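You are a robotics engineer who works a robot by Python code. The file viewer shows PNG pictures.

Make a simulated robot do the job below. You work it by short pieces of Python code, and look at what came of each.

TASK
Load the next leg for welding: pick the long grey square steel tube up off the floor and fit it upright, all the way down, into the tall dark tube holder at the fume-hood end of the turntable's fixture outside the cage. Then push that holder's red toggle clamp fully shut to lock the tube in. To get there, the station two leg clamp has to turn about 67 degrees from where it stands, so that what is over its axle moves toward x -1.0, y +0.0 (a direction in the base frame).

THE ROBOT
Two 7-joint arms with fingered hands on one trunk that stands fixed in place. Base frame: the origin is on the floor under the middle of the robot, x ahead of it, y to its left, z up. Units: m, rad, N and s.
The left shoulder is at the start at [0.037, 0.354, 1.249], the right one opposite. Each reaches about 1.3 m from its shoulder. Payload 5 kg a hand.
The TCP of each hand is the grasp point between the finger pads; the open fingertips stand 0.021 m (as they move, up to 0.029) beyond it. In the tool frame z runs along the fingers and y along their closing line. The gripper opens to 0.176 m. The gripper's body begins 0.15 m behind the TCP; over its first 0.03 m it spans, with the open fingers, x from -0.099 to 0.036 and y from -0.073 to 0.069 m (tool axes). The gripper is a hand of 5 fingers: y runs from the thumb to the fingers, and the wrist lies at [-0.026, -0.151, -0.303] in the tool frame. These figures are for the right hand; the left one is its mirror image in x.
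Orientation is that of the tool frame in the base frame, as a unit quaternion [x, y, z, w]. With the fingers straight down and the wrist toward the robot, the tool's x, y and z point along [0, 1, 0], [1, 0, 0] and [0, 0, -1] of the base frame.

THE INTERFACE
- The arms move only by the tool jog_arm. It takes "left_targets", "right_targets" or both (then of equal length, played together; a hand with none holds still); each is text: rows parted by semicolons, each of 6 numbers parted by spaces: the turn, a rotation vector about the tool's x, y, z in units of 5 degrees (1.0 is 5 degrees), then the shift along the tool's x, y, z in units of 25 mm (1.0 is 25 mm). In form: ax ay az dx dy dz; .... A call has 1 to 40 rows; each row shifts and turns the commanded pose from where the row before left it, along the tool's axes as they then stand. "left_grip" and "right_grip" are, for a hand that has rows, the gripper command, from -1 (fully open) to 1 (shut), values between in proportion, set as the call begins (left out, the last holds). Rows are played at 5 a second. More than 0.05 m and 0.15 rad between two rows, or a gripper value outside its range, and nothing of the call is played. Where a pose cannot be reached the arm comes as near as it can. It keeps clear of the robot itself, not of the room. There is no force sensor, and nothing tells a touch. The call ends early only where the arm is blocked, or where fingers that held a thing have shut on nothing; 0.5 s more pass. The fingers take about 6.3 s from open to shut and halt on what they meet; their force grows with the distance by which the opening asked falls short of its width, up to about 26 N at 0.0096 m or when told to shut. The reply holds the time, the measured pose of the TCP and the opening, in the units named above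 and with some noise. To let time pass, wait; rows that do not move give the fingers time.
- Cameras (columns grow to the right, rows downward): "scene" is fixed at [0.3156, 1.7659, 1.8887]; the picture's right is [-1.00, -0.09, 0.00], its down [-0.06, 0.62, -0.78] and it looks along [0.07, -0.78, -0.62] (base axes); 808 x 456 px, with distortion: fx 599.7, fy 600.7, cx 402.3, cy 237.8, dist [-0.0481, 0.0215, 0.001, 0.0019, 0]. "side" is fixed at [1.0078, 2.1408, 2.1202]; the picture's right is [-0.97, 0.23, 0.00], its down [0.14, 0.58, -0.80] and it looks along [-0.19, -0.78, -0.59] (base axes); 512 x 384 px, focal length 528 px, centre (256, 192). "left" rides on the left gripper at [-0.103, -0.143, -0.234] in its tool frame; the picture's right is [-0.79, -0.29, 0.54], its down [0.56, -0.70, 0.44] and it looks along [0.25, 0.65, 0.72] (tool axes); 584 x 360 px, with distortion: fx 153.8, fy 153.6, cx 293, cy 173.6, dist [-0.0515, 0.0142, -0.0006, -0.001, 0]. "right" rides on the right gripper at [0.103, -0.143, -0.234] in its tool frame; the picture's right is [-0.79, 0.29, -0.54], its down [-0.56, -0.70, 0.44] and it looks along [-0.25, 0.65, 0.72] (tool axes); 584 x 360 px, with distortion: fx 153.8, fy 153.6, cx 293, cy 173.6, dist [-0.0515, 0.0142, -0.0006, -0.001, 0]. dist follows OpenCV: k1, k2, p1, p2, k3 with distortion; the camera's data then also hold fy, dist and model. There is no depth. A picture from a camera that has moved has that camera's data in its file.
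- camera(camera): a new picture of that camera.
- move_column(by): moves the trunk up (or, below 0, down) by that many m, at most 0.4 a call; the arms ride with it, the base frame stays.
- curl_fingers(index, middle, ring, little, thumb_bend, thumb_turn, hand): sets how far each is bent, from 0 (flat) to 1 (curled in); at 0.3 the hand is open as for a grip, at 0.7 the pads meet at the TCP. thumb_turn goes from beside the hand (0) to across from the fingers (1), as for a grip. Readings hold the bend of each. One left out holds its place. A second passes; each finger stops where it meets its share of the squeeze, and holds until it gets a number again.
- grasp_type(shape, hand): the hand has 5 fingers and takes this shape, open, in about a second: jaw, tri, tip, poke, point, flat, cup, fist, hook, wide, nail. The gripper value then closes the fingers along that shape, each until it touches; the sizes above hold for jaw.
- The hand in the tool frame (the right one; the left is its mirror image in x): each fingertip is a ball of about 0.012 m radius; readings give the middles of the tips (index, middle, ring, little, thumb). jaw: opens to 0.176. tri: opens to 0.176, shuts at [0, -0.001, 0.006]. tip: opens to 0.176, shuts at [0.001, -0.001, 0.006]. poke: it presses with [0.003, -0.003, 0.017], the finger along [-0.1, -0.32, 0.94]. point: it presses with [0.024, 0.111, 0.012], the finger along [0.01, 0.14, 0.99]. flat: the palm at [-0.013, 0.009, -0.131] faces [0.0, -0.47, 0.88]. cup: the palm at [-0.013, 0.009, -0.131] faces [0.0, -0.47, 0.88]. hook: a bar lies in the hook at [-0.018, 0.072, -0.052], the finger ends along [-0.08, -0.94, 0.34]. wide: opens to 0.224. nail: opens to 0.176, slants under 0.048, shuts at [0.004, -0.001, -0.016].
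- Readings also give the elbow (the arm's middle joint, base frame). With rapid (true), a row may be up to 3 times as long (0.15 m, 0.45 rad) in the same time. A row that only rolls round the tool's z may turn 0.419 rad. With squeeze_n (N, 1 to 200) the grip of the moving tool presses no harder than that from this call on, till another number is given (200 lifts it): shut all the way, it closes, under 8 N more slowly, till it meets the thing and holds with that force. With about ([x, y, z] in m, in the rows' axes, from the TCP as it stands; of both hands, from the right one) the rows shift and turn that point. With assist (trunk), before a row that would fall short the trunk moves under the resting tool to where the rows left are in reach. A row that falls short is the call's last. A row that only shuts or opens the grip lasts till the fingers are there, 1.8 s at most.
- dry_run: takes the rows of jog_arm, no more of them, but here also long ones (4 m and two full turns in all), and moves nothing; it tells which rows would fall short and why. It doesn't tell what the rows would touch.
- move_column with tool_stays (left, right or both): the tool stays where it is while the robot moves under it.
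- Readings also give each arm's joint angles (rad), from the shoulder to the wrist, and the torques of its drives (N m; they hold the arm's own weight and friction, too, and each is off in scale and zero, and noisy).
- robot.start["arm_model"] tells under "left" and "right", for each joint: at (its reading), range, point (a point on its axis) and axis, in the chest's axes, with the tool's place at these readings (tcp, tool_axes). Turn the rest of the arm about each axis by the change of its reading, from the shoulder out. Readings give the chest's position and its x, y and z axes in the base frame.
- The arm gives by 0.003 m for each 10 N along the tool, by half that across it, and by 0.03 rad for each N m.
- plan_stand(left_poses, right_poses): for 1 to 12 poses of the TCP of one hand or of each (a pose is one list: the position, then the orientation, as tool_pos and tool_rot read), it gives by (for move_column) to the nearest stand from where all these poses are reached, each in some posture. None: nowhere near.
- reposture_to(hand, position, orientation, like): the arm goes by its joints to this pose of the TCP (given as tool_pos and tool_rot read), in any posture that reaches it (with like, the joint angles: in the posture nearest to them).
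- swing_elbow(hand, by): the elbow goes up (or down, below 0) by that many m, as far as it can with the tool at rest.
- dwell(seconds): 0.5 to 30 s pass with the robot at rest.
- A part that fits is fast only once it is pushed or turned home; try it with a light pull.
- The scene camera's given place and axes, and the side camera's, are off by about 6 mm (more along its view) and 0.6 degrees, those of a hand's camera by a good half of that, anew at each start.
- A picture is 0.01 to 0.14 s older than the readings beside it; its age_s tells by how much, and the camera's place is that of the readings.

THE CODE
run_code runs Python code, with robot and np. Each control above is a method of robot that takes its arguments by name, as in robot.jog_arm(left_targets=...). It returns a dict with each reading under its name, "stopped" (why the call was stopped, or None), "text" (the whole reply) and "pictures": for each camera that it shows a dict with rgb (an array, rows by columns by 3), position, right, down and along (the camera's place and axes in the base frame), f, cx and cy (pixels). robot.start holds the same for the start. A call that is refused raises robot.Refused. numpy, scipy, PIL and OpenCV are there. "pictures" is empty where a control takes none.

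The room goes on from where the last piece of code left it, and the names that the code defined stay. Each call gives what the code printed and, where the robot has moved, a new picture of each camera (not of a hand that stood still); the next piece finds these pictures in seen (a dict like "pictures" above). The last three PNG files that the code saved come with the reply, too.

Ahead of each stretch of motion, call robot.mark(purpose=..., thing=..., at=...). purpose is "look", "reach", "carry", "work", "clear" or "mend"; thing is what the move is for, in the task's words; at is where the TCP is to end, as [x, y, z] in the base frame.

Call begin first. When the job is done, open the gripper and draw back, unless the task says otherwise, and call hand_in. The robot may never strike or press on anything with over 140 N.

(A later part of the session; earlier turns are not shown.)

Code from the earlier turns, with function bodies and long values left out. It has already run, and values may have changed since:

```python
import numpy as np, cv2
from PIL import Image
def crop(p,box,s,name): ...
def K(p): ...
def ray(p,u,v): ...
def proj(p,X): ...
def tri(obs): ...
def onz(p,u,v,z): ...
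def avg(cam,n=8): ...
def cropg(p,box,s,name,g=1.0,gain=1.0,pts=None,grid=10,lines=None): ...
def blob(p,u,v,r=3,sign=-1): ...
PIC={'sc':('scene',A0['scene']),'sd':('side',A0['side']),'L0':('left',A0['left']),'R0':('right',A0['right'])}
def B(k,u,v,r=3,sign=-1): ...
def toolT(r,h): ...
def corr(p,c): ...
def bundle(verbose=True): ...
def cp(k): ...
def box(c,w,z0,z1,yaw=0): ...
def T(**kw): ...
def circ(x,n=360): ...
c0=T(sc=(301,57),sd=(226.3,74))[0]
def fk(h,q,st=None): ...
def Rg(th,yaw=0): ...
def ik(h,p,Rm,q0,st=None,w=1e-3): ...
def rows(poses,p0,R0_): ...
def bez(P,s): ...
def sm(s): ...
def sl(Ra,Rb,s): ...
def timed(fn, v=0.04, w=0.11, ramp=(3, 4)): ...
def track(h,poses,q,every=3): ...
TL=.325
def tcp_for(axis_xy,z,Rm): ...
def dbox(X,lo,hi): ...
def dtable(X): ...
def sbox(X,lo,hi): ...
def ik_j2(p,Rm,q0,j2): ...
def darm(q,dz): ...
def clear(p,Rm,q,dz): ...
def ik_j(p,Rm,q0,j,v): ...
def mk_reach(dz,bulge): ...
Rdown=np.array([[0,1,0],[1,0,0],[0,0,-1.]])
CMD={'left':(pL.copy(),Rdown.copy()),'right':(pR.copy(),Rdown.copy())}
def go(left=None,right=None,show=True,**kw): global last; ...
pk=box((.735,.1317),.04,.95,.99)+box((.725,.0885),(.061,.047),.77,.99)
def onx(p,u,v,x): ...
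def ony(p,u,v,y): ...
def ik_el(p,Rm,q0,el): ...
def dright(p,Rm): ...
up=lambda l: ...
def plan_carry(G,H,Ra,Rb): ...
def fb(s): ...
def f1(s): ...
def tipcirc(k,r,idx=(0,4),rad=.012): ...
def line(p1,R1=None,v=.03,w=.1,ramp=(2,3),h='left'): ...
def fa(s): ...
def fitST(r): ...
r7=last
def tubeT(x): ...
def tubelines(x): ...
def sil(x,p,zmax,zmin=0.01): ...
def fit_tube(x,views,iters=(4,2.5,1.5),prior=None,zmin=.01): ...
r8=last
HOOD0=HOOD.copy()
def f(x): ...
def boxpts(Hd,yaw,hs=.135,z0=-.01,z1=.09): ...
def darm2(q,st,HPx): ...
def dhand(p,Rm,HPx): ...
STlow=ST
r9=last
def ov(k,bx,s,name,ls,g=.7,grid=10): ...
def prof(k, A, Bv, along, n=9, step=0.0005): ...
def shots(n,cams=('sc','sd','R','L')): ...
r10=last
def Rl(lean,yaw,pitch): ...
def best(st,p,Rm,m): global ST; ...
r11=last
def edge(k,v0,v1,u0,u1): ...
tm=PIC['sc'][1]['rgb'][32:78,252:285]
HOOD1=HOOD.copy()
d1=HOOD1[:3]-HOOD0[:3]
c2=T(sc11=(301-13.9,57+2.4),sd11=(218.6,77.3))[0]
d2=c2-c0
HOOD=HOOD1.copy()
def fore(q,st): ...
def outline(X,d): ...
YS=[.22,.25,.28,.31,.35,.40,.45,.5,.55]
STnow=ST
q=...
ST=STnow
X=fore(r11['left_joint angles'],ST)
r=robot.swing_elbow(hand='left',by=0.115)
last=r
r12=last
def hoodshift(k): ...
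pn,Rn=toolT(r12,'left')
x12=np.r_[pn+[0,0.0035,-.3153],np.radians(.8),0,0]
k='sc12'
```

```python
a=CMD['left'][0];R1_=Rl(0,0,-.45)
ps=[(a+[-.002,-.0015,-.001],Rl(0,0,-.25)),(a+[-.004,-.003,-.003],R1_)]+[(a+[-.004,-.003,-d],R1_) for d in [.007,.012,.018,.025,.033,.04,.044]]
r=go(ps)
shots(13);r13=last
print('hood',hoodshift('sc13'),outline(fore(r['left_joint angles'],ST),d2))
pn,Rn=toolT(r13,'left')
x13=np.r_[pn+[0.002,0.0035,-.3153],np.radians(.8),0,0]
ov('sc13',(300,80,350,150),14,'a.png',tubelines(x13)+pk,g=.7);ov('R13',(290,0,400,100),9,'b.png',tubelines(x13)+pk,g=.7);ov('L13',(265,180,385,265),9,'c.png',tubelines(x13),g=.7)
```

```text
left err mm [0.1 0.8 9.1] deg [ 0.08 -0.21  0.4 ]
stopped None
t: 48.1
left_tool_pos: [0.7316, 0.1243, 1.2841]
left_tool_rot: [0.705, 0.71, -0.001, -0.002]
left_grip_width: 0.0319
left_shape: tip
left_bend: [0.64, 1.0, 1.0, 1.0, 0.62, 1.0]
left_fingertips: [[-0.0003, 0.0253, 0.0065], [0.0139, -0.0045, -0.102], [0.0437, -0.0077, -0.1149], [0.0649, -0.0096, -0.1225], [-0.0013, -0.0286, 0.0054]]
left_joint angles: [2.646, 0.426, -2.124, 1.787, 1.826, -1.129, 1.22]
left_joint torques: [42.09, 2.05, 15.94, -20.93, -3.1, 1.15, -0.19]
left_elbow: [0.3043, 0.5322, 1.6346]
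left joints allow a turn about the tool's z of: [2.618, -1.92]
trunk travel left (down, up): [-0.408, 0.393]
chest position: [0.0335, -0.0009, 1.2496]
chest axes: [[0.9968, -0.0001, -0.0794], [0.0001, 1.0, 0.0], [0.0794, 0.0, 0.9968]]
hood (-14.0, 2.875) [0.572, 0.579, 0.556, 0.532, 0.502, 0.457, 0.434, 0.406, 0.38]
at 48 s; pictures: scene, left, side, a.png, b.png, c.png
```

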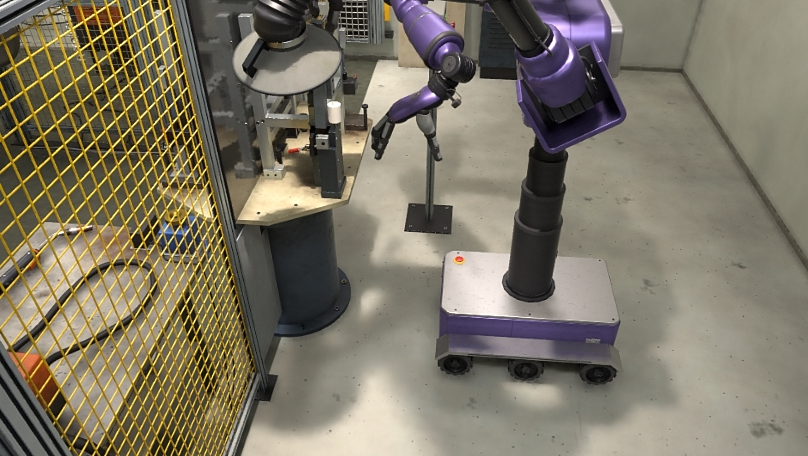

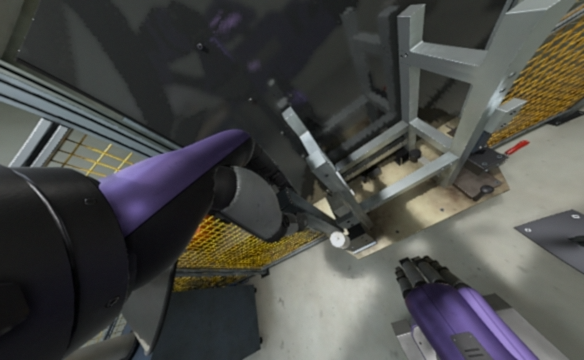

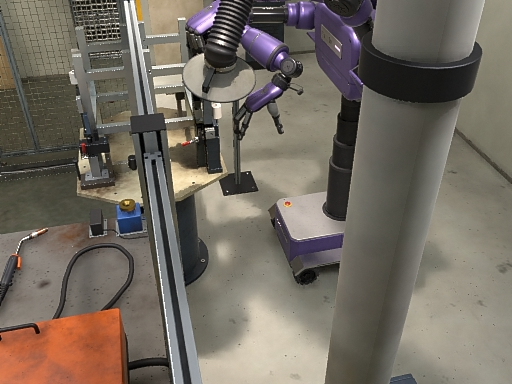

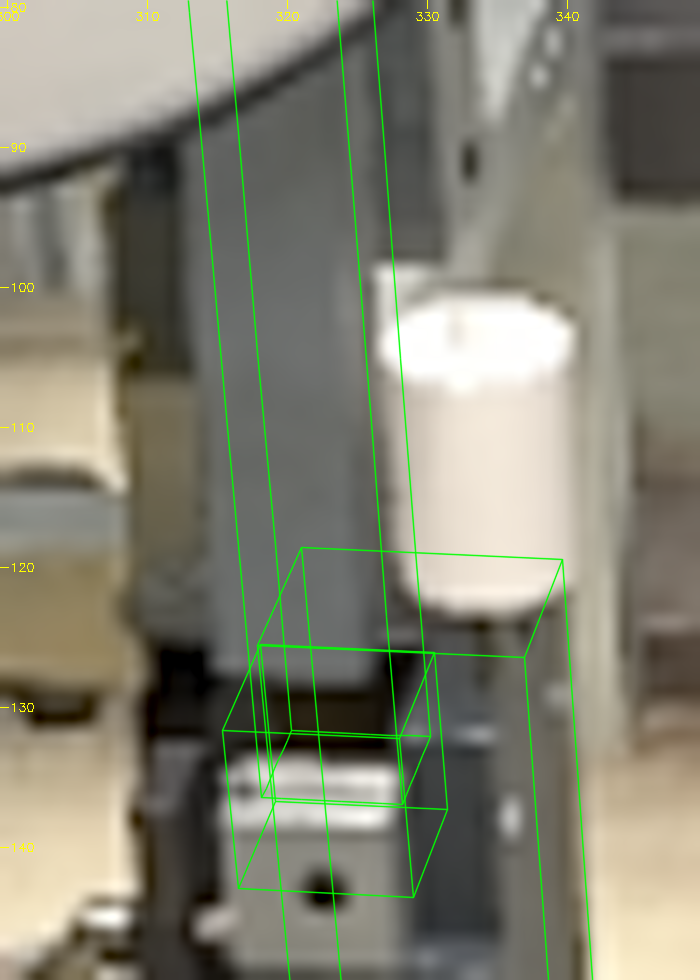

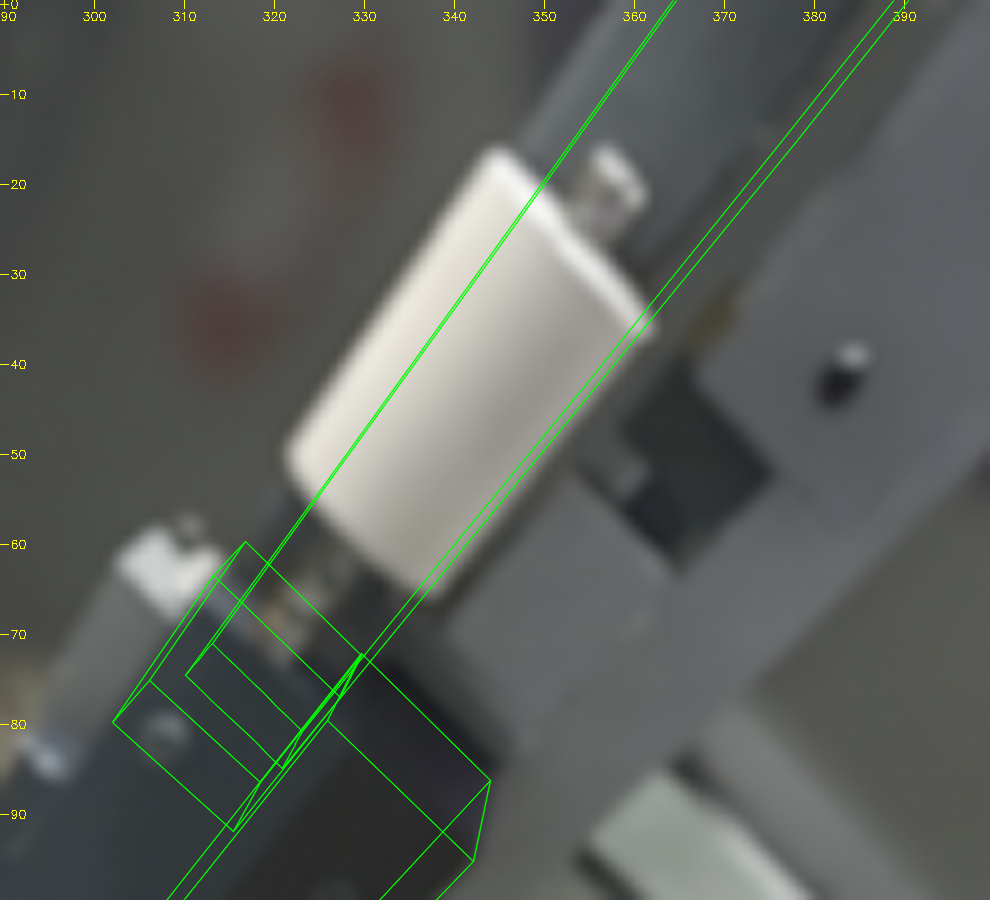

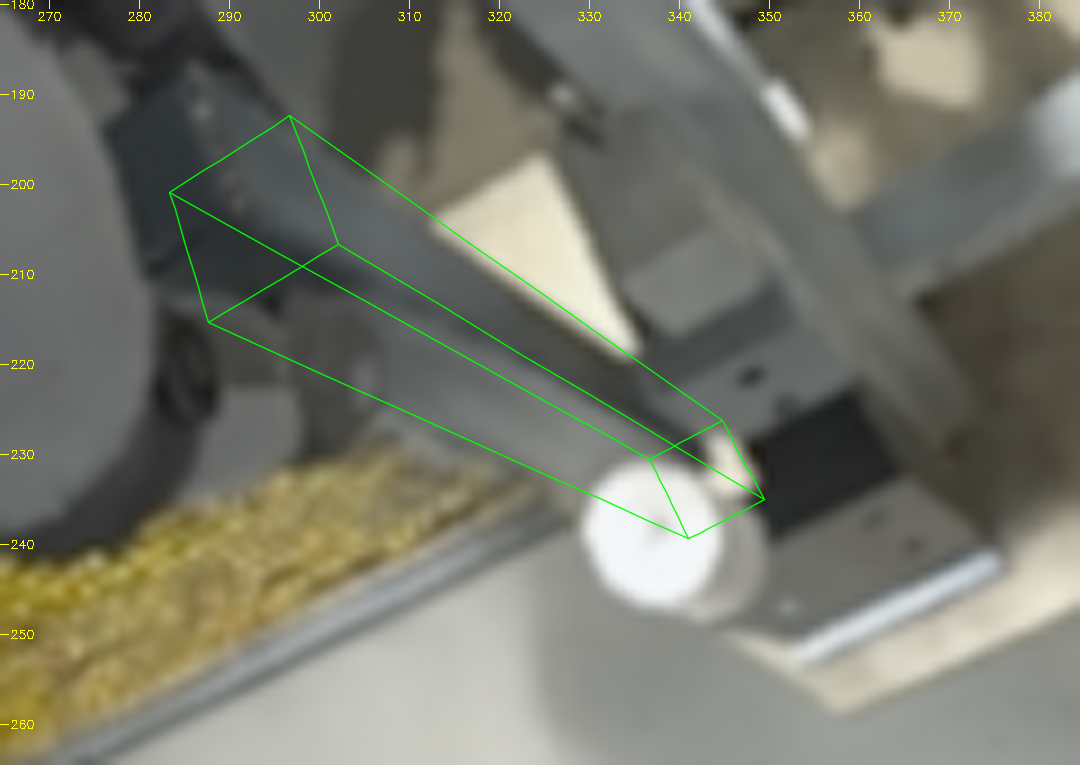

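```python
for uv in [(446,46.2),(457.3,47),(467,38.5),(455,38)]: print('L0',onz(cp('L0'),*uv,1.002))
for uv in [(307.5,123),(317,123.3),(318.7,118.7),(309.5,118.5)]: print('sc',onz(cp('sc1'),*uv,1.002))
print(T(L0=(457.3,47),sc1=(317,123.3),sd1=(202.7,121)),T(L0=(446,46.2),sc1=(307.5,123),sd1=(195.7,121.7)))
k='R13';print(k,'tube',prof(k,[.719,.105,1.092],[.719,.165,1.092],[0,0,.005]),prof(k,[.722,.105,1.008],[.722,.165,1.008],[0,0,.002]))
print('white',prof(k,[.696,.10,1.05],[.696,.165,1.05],[0,0,.015]))
k='sc13';print(k,'tube',prof(k,[.70,.148,1.09],[.77,.148,1.09],[0,0,.008]),prof(k,[.70,.151,1.015],[.77,.151,1.015],[0,0,.008]))
for k in ['sc10','sc11','sc12','sc13']: print(k,prof(k,[.739,.151,.985],[.739,.151,1.02],[.008,0,0]),prof(k,[.70,.151,1.008],[.77,.151,1.008],[0,0,.002]))
ims=[]
for k in ['sc1','sc9','sc10','sc13']:
    cropg(cp(k),(303,108,338,146),14,'t.png',g=.5,grid=5);ims.append(np.array(Image.open('t.png')))
Image.fromarray(np.vstack([np.hstack(ims[:2]),np.hstack(ims[2:])])).save('a.png')
ims=[]
for k in ['R7','R9','R12','R13']:
    cropg(cp(k),(298,44,348,88),11,'t.png',g=.7,gain=2,grid=5);ims.append(np.array(Image.open('t.png')))
Image.fromarray(np.vstack([np.hstack(ims[:2]),np.hstack(ims[2:])])).save('b.png')
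cropg(cp('L0'),(425,28,485,90),16,'c.png',g=.5,grid=5)
import os;os.remove('t.png')
```

```text
L0 [0.7808 0.1226 1.002 ]
L0 [0.7531 0.1206 1.002 ]
L0 [0.7573 0.0946 1.002 ]
L0 [0.7855 0.0958 1.002 ]
sc [0.7858 0.1206 1.002 ]
sc [0.7556 0.1198 1.002 ]
sc [0.7568 0.089  1.002 ]
sc [0.7863 0.0904 1.002 ]
(array([0.7558, 0.1177, 0.9996]), [array([-0.1, -0.1]), array([0.1, 0.3]), array([-0.1, -0.2])]) (array([0.7862, 0.117 , 0.9987]), [array([ 0. , -0.6]), array([0.2, 0.4]), array([-0.,  0.])])
R13 tube [(0.113, 7.7), (0.1175, 14.7), (0.125, 20.7), (0.13, 12.2), (0.1365, 17.4), (0.146, 10.3), (0.151, 38.1)] [(0.117, 6.2), (0.1255, 22.5), (0.132, 12.0), (0.1365, 7.6), (0.148, 15.0), (0.153, 5.0)]
white [(0.111, 71.0), (0.1525, 143.2)]
sc13 tube [(0.7125, 144.0), (0.7165, 31.8), (0.721, 18.5), (0.754, 36.8)] [(0.702, 11.7), (0.708, 16.4), (0.713, 4.4), (0.7205, 27.8), (0.7485, 3.8), (0.755, 29.2)]
sc10 [(0.9885, 15.6), (0.997, 7.8), (1.0025, 43.4)] [(0.709, 39.2), (0.719, 43.0), (0.756, 60.8)]
sc11 [(0.9885, 16.0), (0.997, 8.4), (1.002, 46.6)] [(0.709, 38.0), (0.719, 43.6), (0.756, 62.0)]
sc12 [(0.9885, 16.6), (0.997, 6.6), (1.003, 40.8)] [(0.709, 37.8), (0.719, 48.5), (0.7555, 55.5)]
sc13 [(0.9885, 15.6), (0.997, 8.2), (1.0025, 44.3)] [(0.709, 36.9), (0.7195, 48.2), (0.749, 7.0), (0.7555, 57.2)]
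at 48 s; pictures: a.png, b.png, c.png
```

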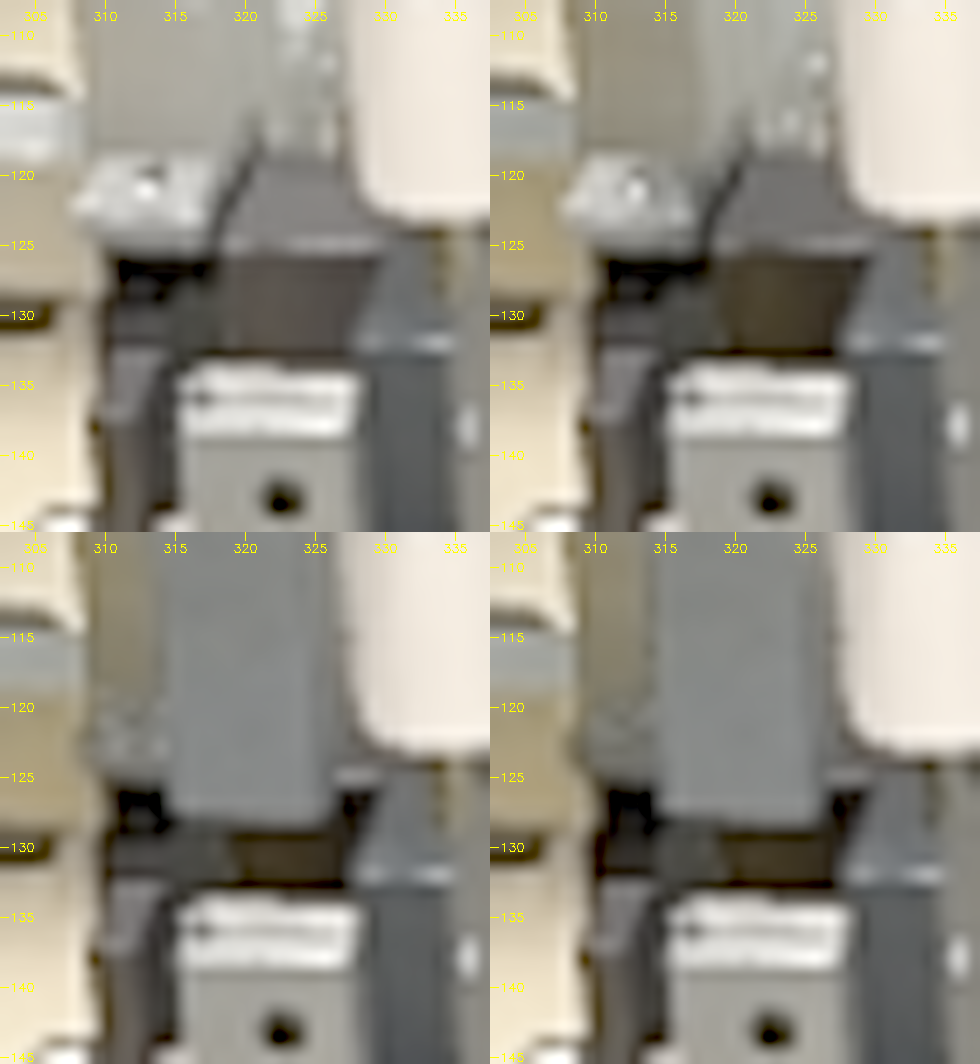

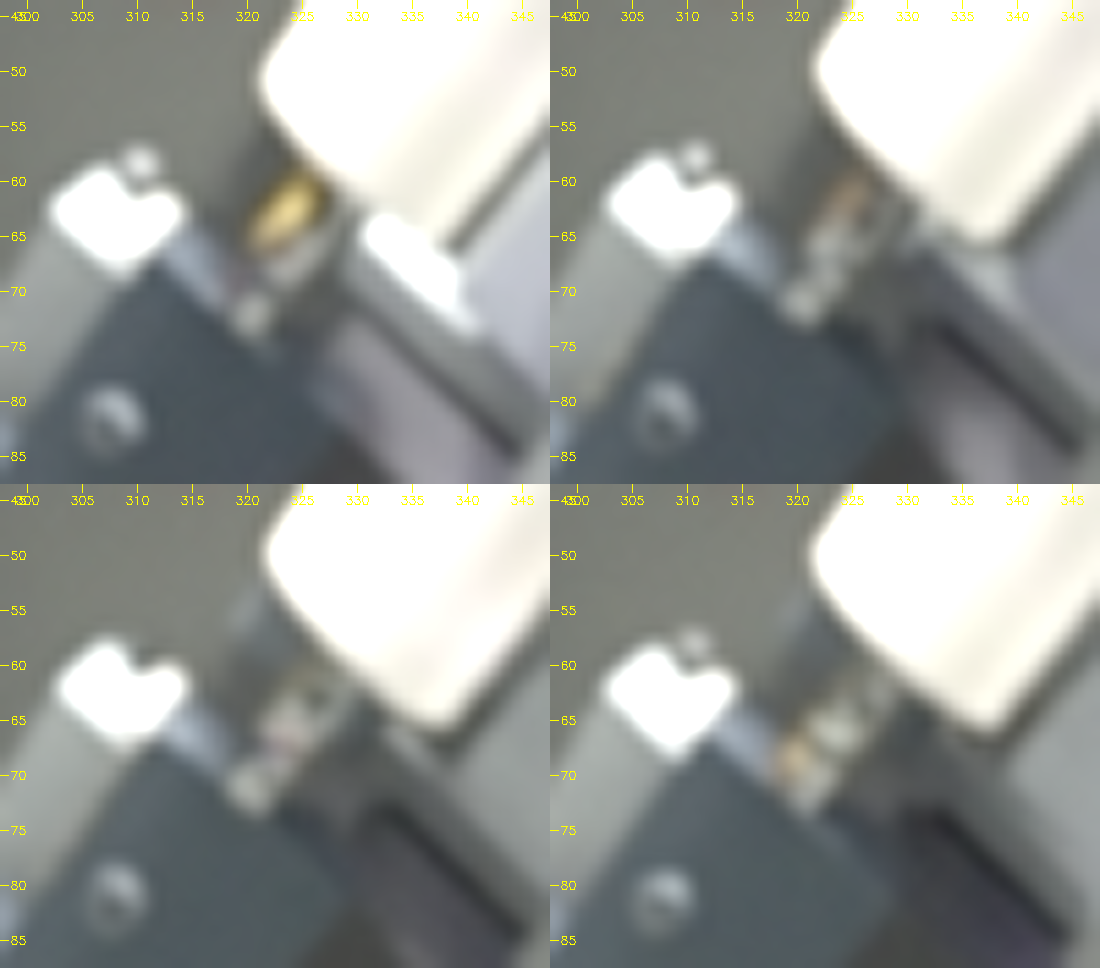

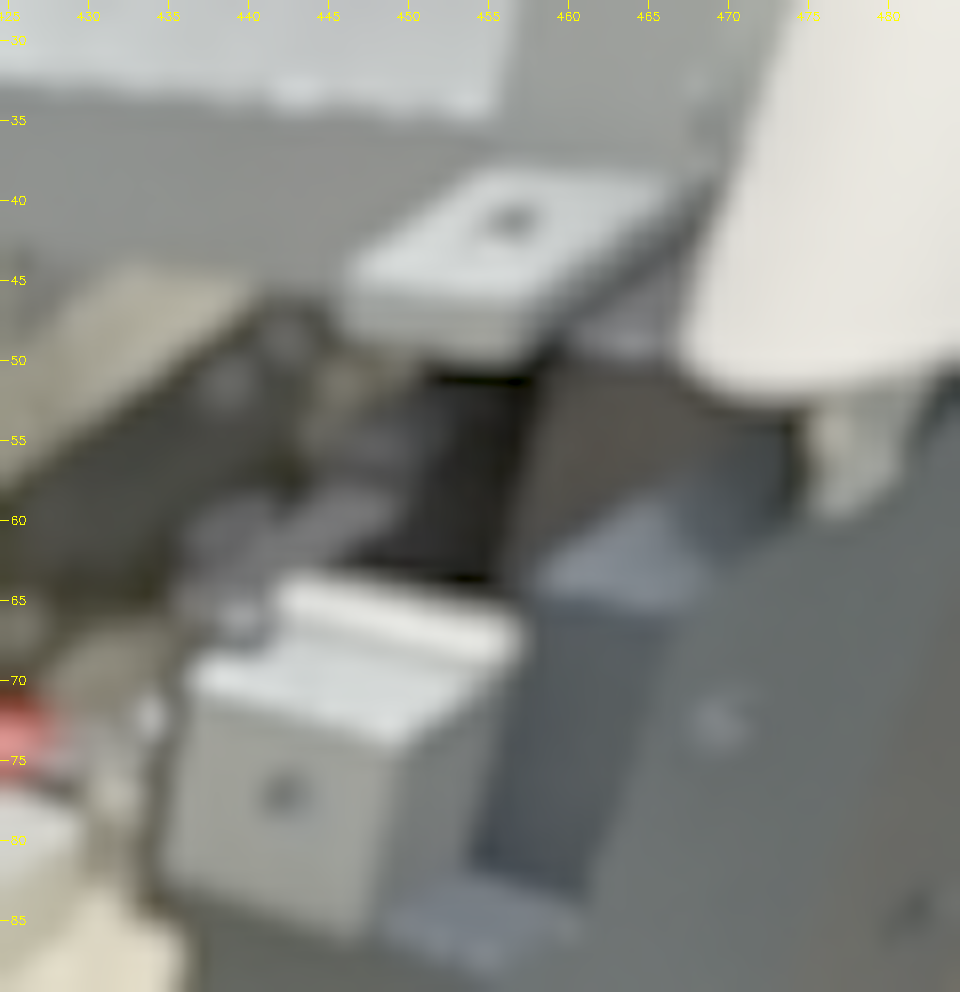

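```python
robot.mark(purpose='mend',thing='long grey square steel tube',at=[.739,.135,1.316])
a,Ra=CMD['left']
r=go([(a+[0,0,.003],Ra),(a+[0,0,.0065],Ra)],show=False);print(r['left_tool_pos'],r['left_joint torques'])
PIC['sc14']=('scene',avg('scene'));k='sc14';print(k,prof(k,[.739,.151,.985],[.739,.151,1.02],[.008,0,0]),prof(k,[.70,.151,1.008],[.77,.151,1.008],[0,0,.002]))
PIC['sd14']=('side',avg('side'));PIC['L14']=('left',avg('left'));r14=last
pn,Rn=toolT(r,'left');foot=np.array([.7395,.135,1.002]);d=pn-foot
x14=np.r_[foot,-d[1]/d[2],d[0]/d[2],0]
ov('L14',(255,165,385,265),8,'a.png',tubelines(x14),g=.6);ov('sd14',(180,10,240,135),9,'b.png',tubelines(x14),g=.7)
```

```text
left err mm [-0.1  2.8  2.5] deg [ 0.   -0.13  0.4 ]
stopped None
[0.7314, 0.1263, 1.284] [49.72, 3.64, 21.06, -24.49, -4.33, 1.78, 0.08]
sc14 [(0.9885, 15.5), (0.997, 8.1), (1.0025, 44.5)] [(0.709, 35.9), (0.72, 49.5), (0.756, 61.5)]
at 49 s; pictures: scene, side, a.png, b.png
```

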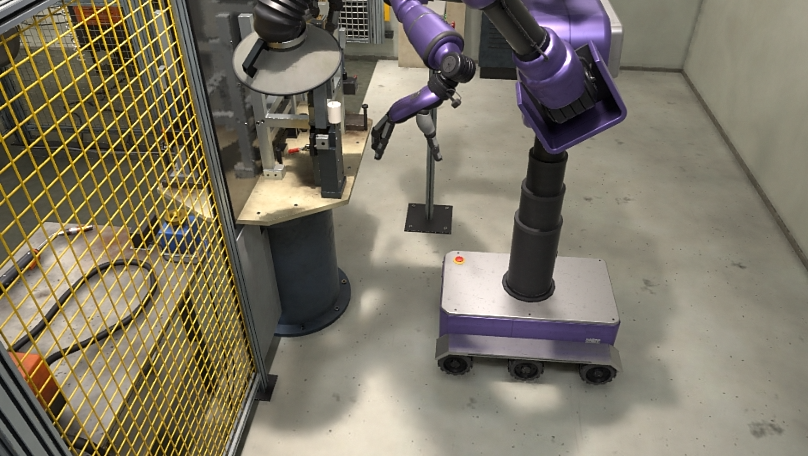

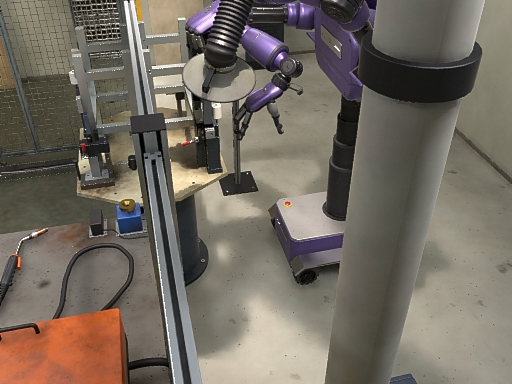

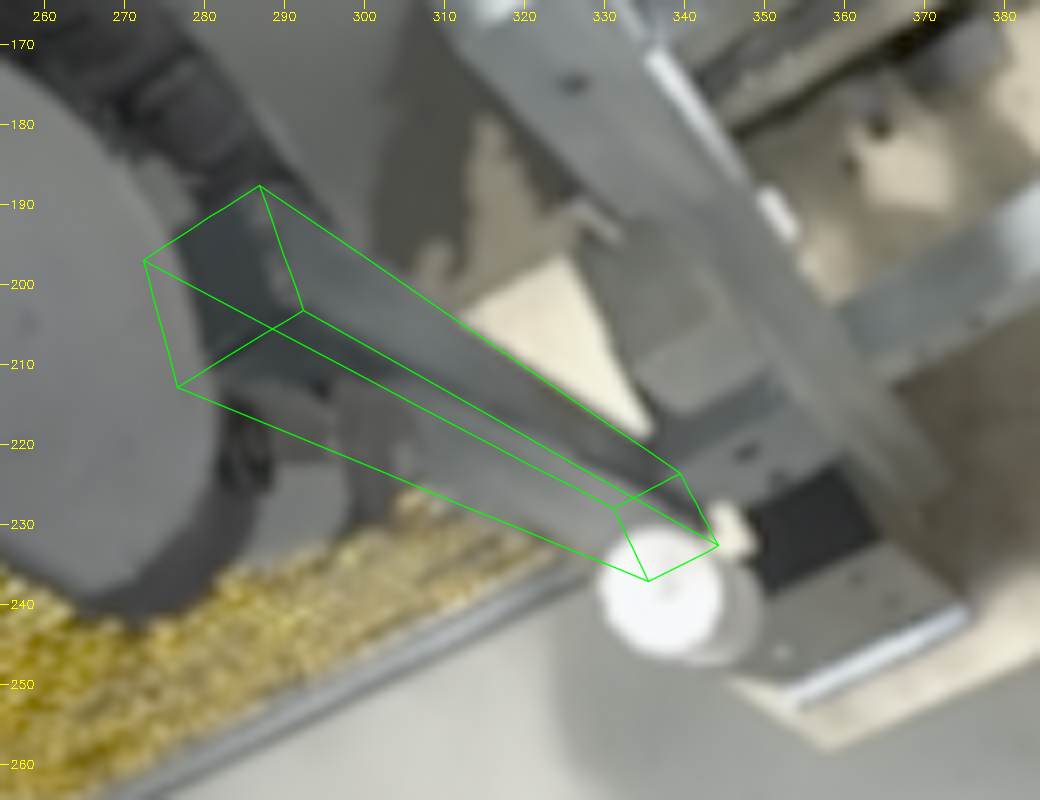

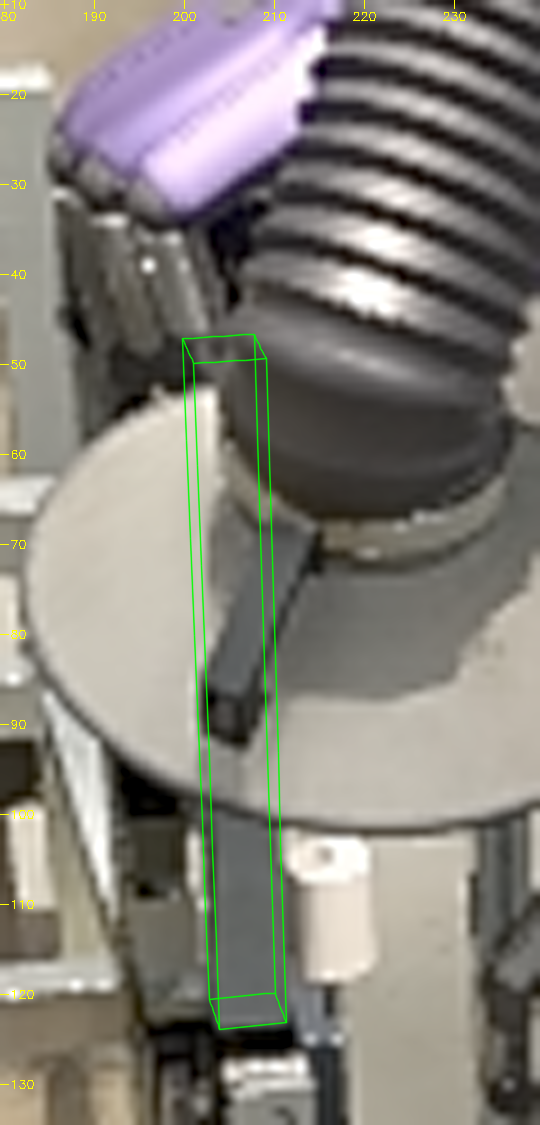

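```python
RI=Rl(6.5,0,2.4)
ps=[CMD['left']]*2+line([.7385,.1325,1.3165],RI,v=.008,w=.03,ramp=(1,2))
r=go(ps,left_grip=1.0,squeeze_n=2.5,show=False);print(r['left_tool_pos'],r['left_grip_width'],r['left_fingertips'],r['left_joint torques'])
r=go([CMD['left']]*2,left_grip=1.0,squeeze_n=200)
shots(15);r15=last
k='sc15';print(k,prof(k,[.739,.151,.985],[.739,.151,1.04],[.008,0,0]),prof(k,[.70,.151,1.008],[.77,.151,1.008],[0,0,.002]))
print('hood',hoodshift('sc15'),outline(fore(r['left_joint angles'],ST),d2))
pn,Rn=toolT(r,'left');d=pn-foot
x15=np.r_[foot,-d[1]/d[2],d[0]/d[2],0]
ov('L15',(255,165,385,265),8,'a.png',tubelines(x15),g=.6);ov('sc15',(295,0,350,150),8,'b.png',tubelines(x15),g=.7);ov('R15',(290,0,400,100),9,'c.png',tubelines(x15),g=.7)
```

```text
left err mm [ 1.2  2.3 -1.5] deg [0.15 0.13 0.04]
stopped None
[0.7397, 0.1348, 1.315] 0.0303 [[0.0, 0.0274, 0.007], [0.0146, -0.0067, -0.0923], [0.0428, -0.0109, -0.106], [0.063, -0.0132, -0.1158], [-0.0001, -0.0313, 0.005]] [51.95, 6.53, 20.94, -26.66, -5.81, 1.44, 0.25]
left err mm [ 1.2  2.8 -2. ] deg [0.23 0.04 0.11]
stopped None
t: 52.7
left_tool_pos: [0.7397, 0.1353, 1.3145]
left_tool_rot: [0.704, 0.707, 0.056, -0.027]
left_grip_width: 0.0281
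left_shape: tip
left_bend: [0.64, 1.0, 1.0, 1.0, 0.63, 1.0]
left_fingertips: [[-0.0012, 0.0258, 0.0067], [0.0153, -0.0049, -0.1002], [0.0435, -0.0086, -0.1122], [0.0639, -0.0106, -0.1217], [-0.0004, -0.0301, 0.0054]]
left_joint angles: [2.642, 0.389, -2.072, 1.737, 1.772, -1.25, 1.169]
left_joint torques: [51.51, 6.68, 21.44, -28.08, -5.55, 1.48, 0.12]
left_elbow: [0.3068, 0.5162, 1.6382]
left joints allow a turn about the tool's z of: [2.443, -1.745]
trunk travel left (down, up): [-0.408, 0.393]
chest position: [0.0356, 0.0007, 1.2492]
chest axes: [[0.9968, 0.0, -0.0804], [0.0, 1.0, 0.0], [0.0804, 0.0, 0.9968]]
sc15 [(0.9885, 15.7), (1.0015, 49.0)] [(0.709, 37.9), (0.7185, 44.7), (0.7245, 14.3), (0.7555, 52.4)]
hood (-14.0, 2.875) [0.576, 0.553, 0.536, 0.513, 0.482, 0.449, 0.422, 0.4, 0.376]
at 53 s; pictures: scene, left, side, a.png, b.png, c.png
```

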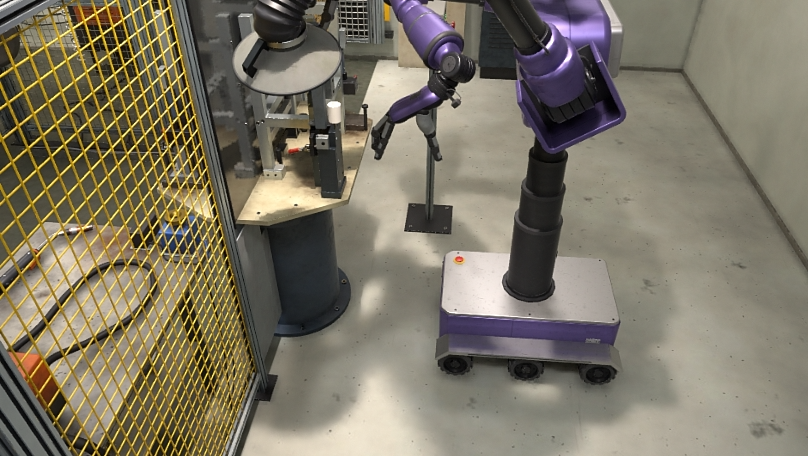

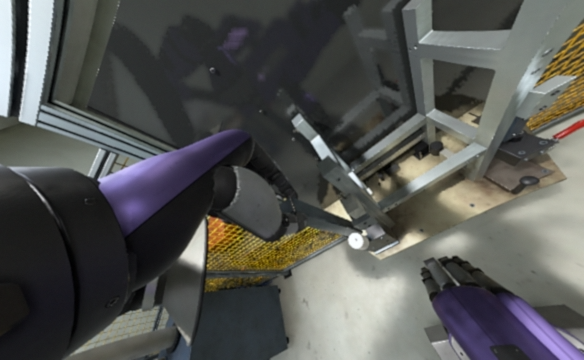

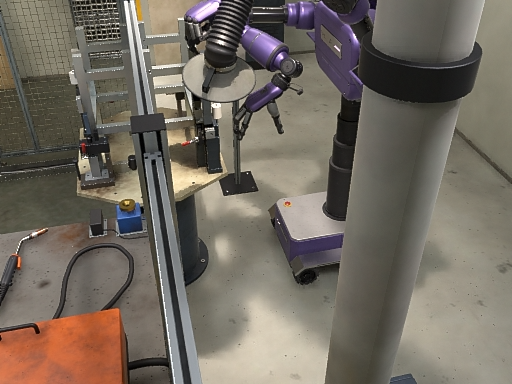

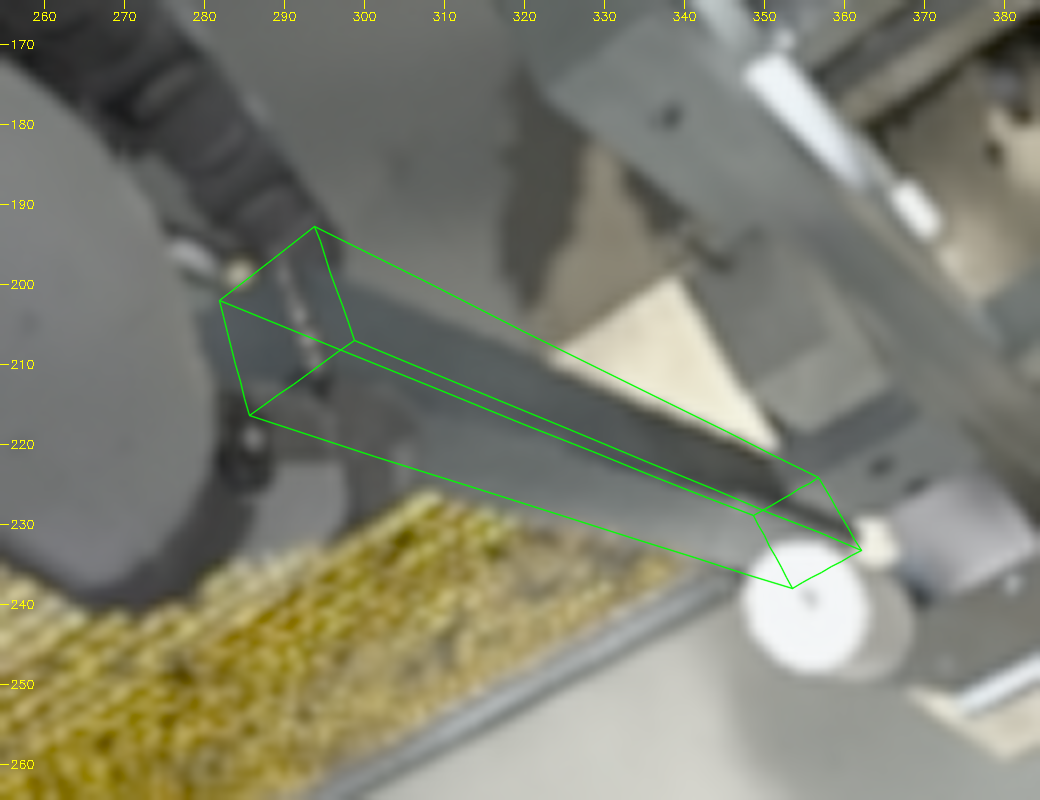

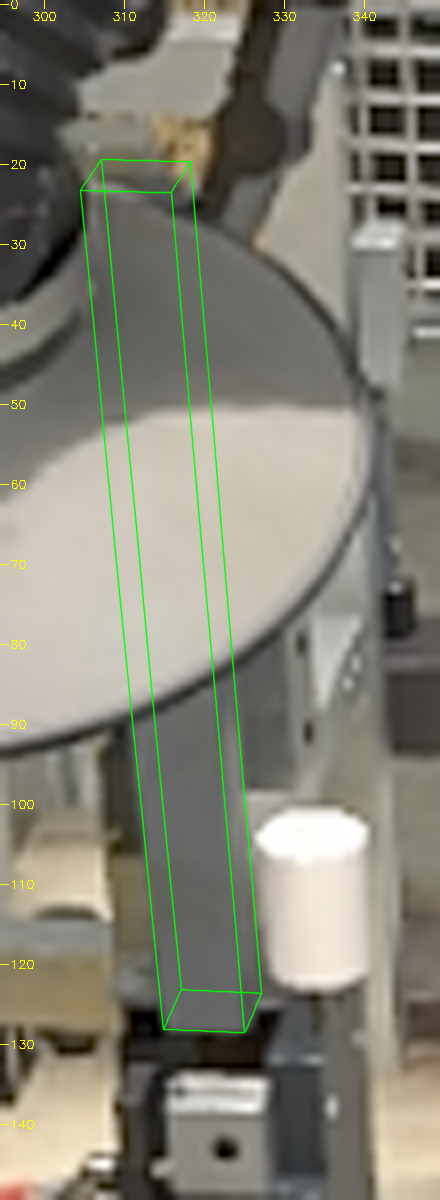

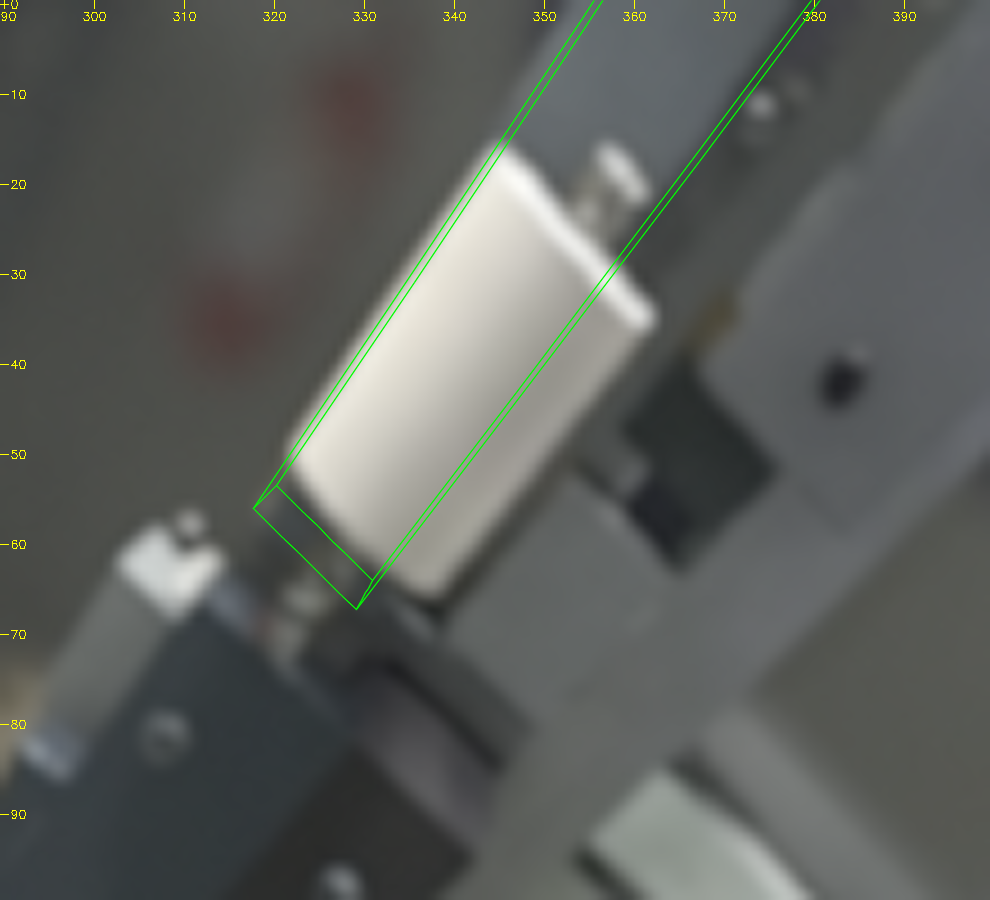

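```python
p=dict(cp('L15'));cropg(p,(268,180,328,235),18,'a.png',g=.8,gain=2.2,grid=5)
def xt(top,yaw=0,ft=None):
    ft=foot if ft is None else ft
    d=np.array([top[0],top[1],ft[2]+TL])-ft;return np.r_[ft,-d[1]/d[2],d[0]/d[2],np.radians(yaw)]
print('corner -x-y',onz(cp('L15'),294.3,211,1.327),'corner +x-y',onz(cp('L15'),289.3,196,1.327))
print('earlier L7', onz(cp('L7'),302,207.5,.8684)-r7['left_tool_pos'], onz(cp('L7'),296.8,193,.8684)-r7['left_tool_pos'])
x15=xt((.738,.147))
ov('L15',(255,165,385,265),8,'b.png',tubelines(x15)+tipcirc('L15',r15),g=.6)
ov('sd15',(180,10,240,135),9,'c.png',tubelines(x15),g=.7)
k='R15';print(k,'tube',prof(k,[.723,.105,1.092],[.723,.165,1.092],[0,0,.005]),prof(k,[.722,.105,1.008],[.722,.165,1.008],[0,0,.002]))
print('white',prof(k,[.696,.10,1.05],[.696,.165,1.05],[0,0,.015]))
for i in (0,4): print(pn+Rn@r15['left_fingertips'][i])
```

```text
corner -x-y [0.7223 0.1303 1.327 ] corner +x-y [0.7562 0.1309 1.327 ]
earlier L7 [-0.0154 -0.017   0.0097] [ 0.0165 -0.0176  0.0097]
R15 tube [(0.1095, 6.0), (0.1215, 27.4), (0.1275, 7.2), (0.134, 8.7), (0.1495, 5.5), (0.154, 30.1), (0.163, 4.1)] [(0.1105, 10.2), (0.116, 3.6), (0.124, 18.3), (0.131, 10.7), (0.147, 16.4), (0.1515, 10.0)]
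white [(0.1085, 71.1), (0.1505, 143.7)]
[0.7657587  0.13494119 1.30877415]
[0.70984803 0.13548107 1.30785494]
at 53 s; pictures: a.png, b.png, c.png
```

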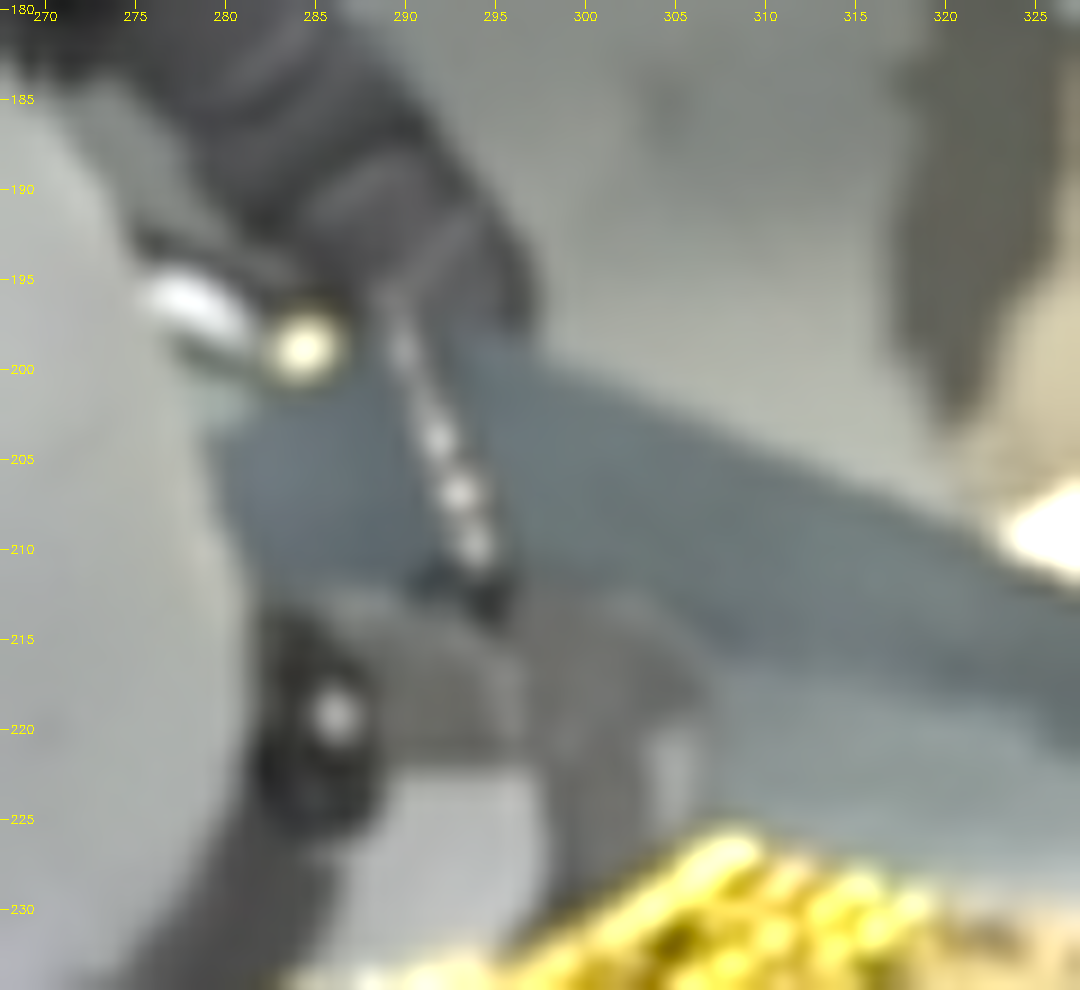

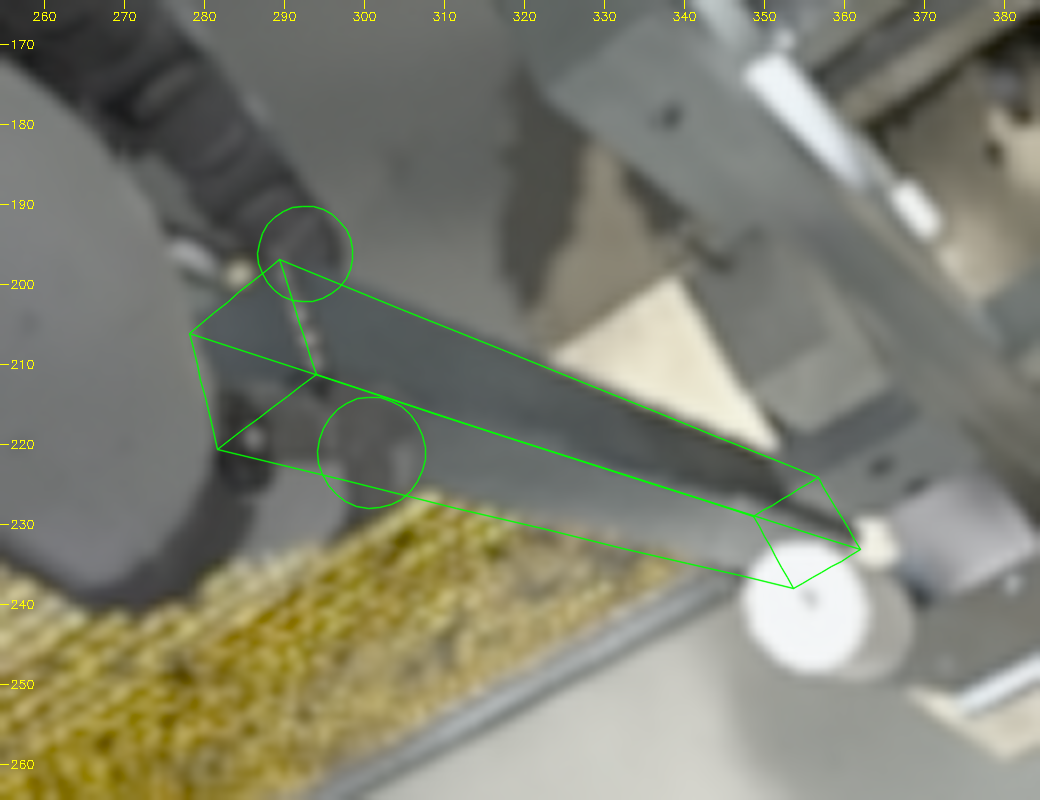

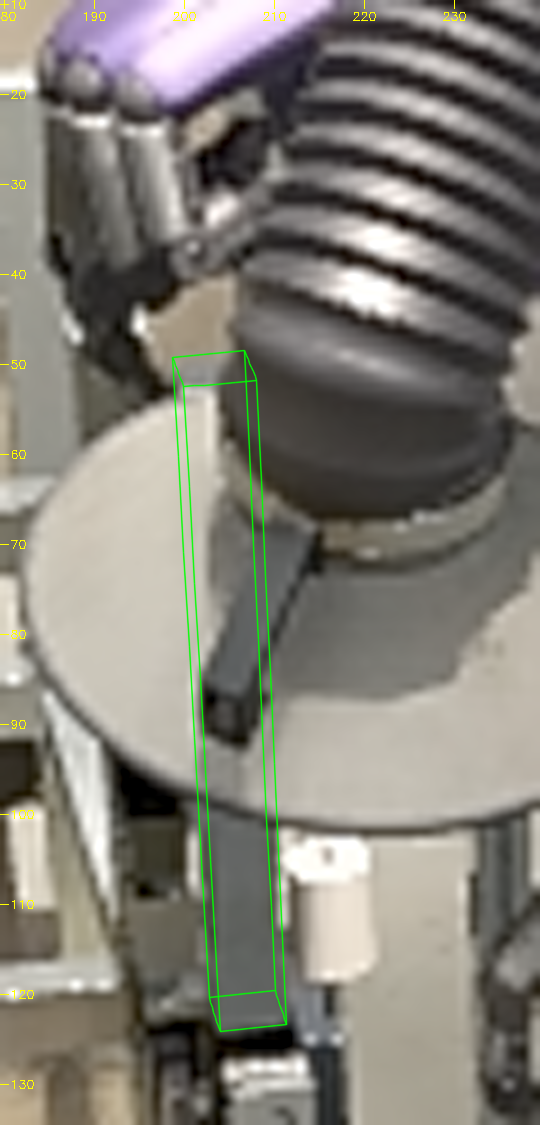

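```python
robot.mark(purpose='mend',thing='long grey square steel tube',at=[.735,.133,1.319])
a,Ra=CMD['left']
r=go([(a+d,Ra) for d in np.array([[0,0,.002],[-.0005,0,.005],[-.0025,-.001,.007],[-.0045,-.002,.007],[-.005,-.0025,.007]])])
def meas(n,r):
    k='sc%d'%n;print(k,'foot z',prof(k,[.735,.148,.985],[.735,.148,1.04],[.008,0,0]),'\n x@1.015',prof(k,[.70,.148,1.017],[.77,.148,1.017],[0,0,.003]),'\n x@1.09',prof(k,[.70,.152,1.09],[.77,.152,1.09],[0,0,.008]))
    k='R%d'%n;print(k,'y@1.092',prof(k,[.719,.10,1.094],[.719,.165,1.094],[0,0,.003]),'\n y@1.01',prof(k,[.719,.10,1.01],[.719,.165,1.01],[0,0,.001]))
    print('white',prof(k,[.696,.10,1.05],[.696,.165,1.05],[0,0,.015]))
    print('hood',hoodshift('sc%d'%n),outline(fore(r['left_joint angles'],ST),d2))
shots(16);r16=last;meas(16,r16)
pn,Rn=toolT(r,'left');dd=pn-r15['left_tool_pos']
x16=x15+np.r_[dd,0,0,0]
ov('L16',(255,165,385,265),8,'a.png',tubelines(x16),g=.6);ov('sc16',(300,80,350,150),14,'b.png',tubelines(x16)+pk,g=.7);ov('R16',(290,0,400,100),9,'c.png',tubelines(x16),g=.7);print(x16)
```

```text
left err mm [ 3.1  2.3 -5.9] deg [0.23 0.04 0.11]
stopped None
t: 54.1
left_tool_pos: [0.7366, 0.1323, 1.3176]
left_tool_rot: [0.704, 0.707, 0.056, -0.027]
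left_grip_width: 0.0275
left_shape: tip
left_bend: [0.64, 1.0, 1.0, 1.0, 0.63, 1.0]
left_fingertips: [[-0.0012, 0.0258, 0.0067], [0.0151, -0.0031, -0.1028], [0.0438, -0.008, -0.1141], [0.0653, -0.0095, -0.1226], [-0.0004, -0.0301, 0.0054]]
left_joint angles: [2.648, 0.389, -2.063, 1.738, 1.775, -1.258, 1.171]
left_joint torques: [56.06, 7.67, 23.21, -30.27, -6.39, 1.56, 0.09]
left_elbow: [0.3037, 0.5114, 1.6408]
left joints allow a turn about the tool's z of: [2.443, -1.745]
trunk travel left (down, up): [-0.408, 0.393]
chest position: [0.0359, 0.0008, 1.2492]
chest axes: [[0.9967, 0.0, -0.0808], [0.0, 1.0, -0.0001], [0.0808, 0.0001, 0.9967]]
sc16 foot z [(0.987, 13.3), (1.002, 11.4), (1.007, 67.0), (1.011, 14.4)] 
 x@1.015 [(0.7025, 10.4), (0.7065, 5.3), (0.7115, 4.1), (0.715, 10.5), (0.7185, 19.2), (0.753, 11.2), (0.7655, 15.7)] 
 x@1.09 [(0.7015, 15.0), (0.7115, 83.4), (0.719, 17.7), (0.7525, 35.2)]
R16 y@1.092 [(0.1105, 8.0), (0.1165, 22.1), (0.15, 33.2), (0.1635, 4.4)] 
 y@1.01 [(0.103, 11.3), (0.111, 19.9), (0.124, 25.8), (0.13, 5.5), (0.136, 10.5)]
white [(0.109, 68.1), (0.1505, 141.0)]
hood (-14.0, 2.875) [0.571, 0.549, 0.526, 0.509, 0.478, 0.445, 0.419, 0.397, 0.373]
[ 0.7364      0.132       1.0051     -0.03692308 -0.00461538  0.        ]
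at 54 s; pictures: scene, left, side, a.png, b.png, c.png
```

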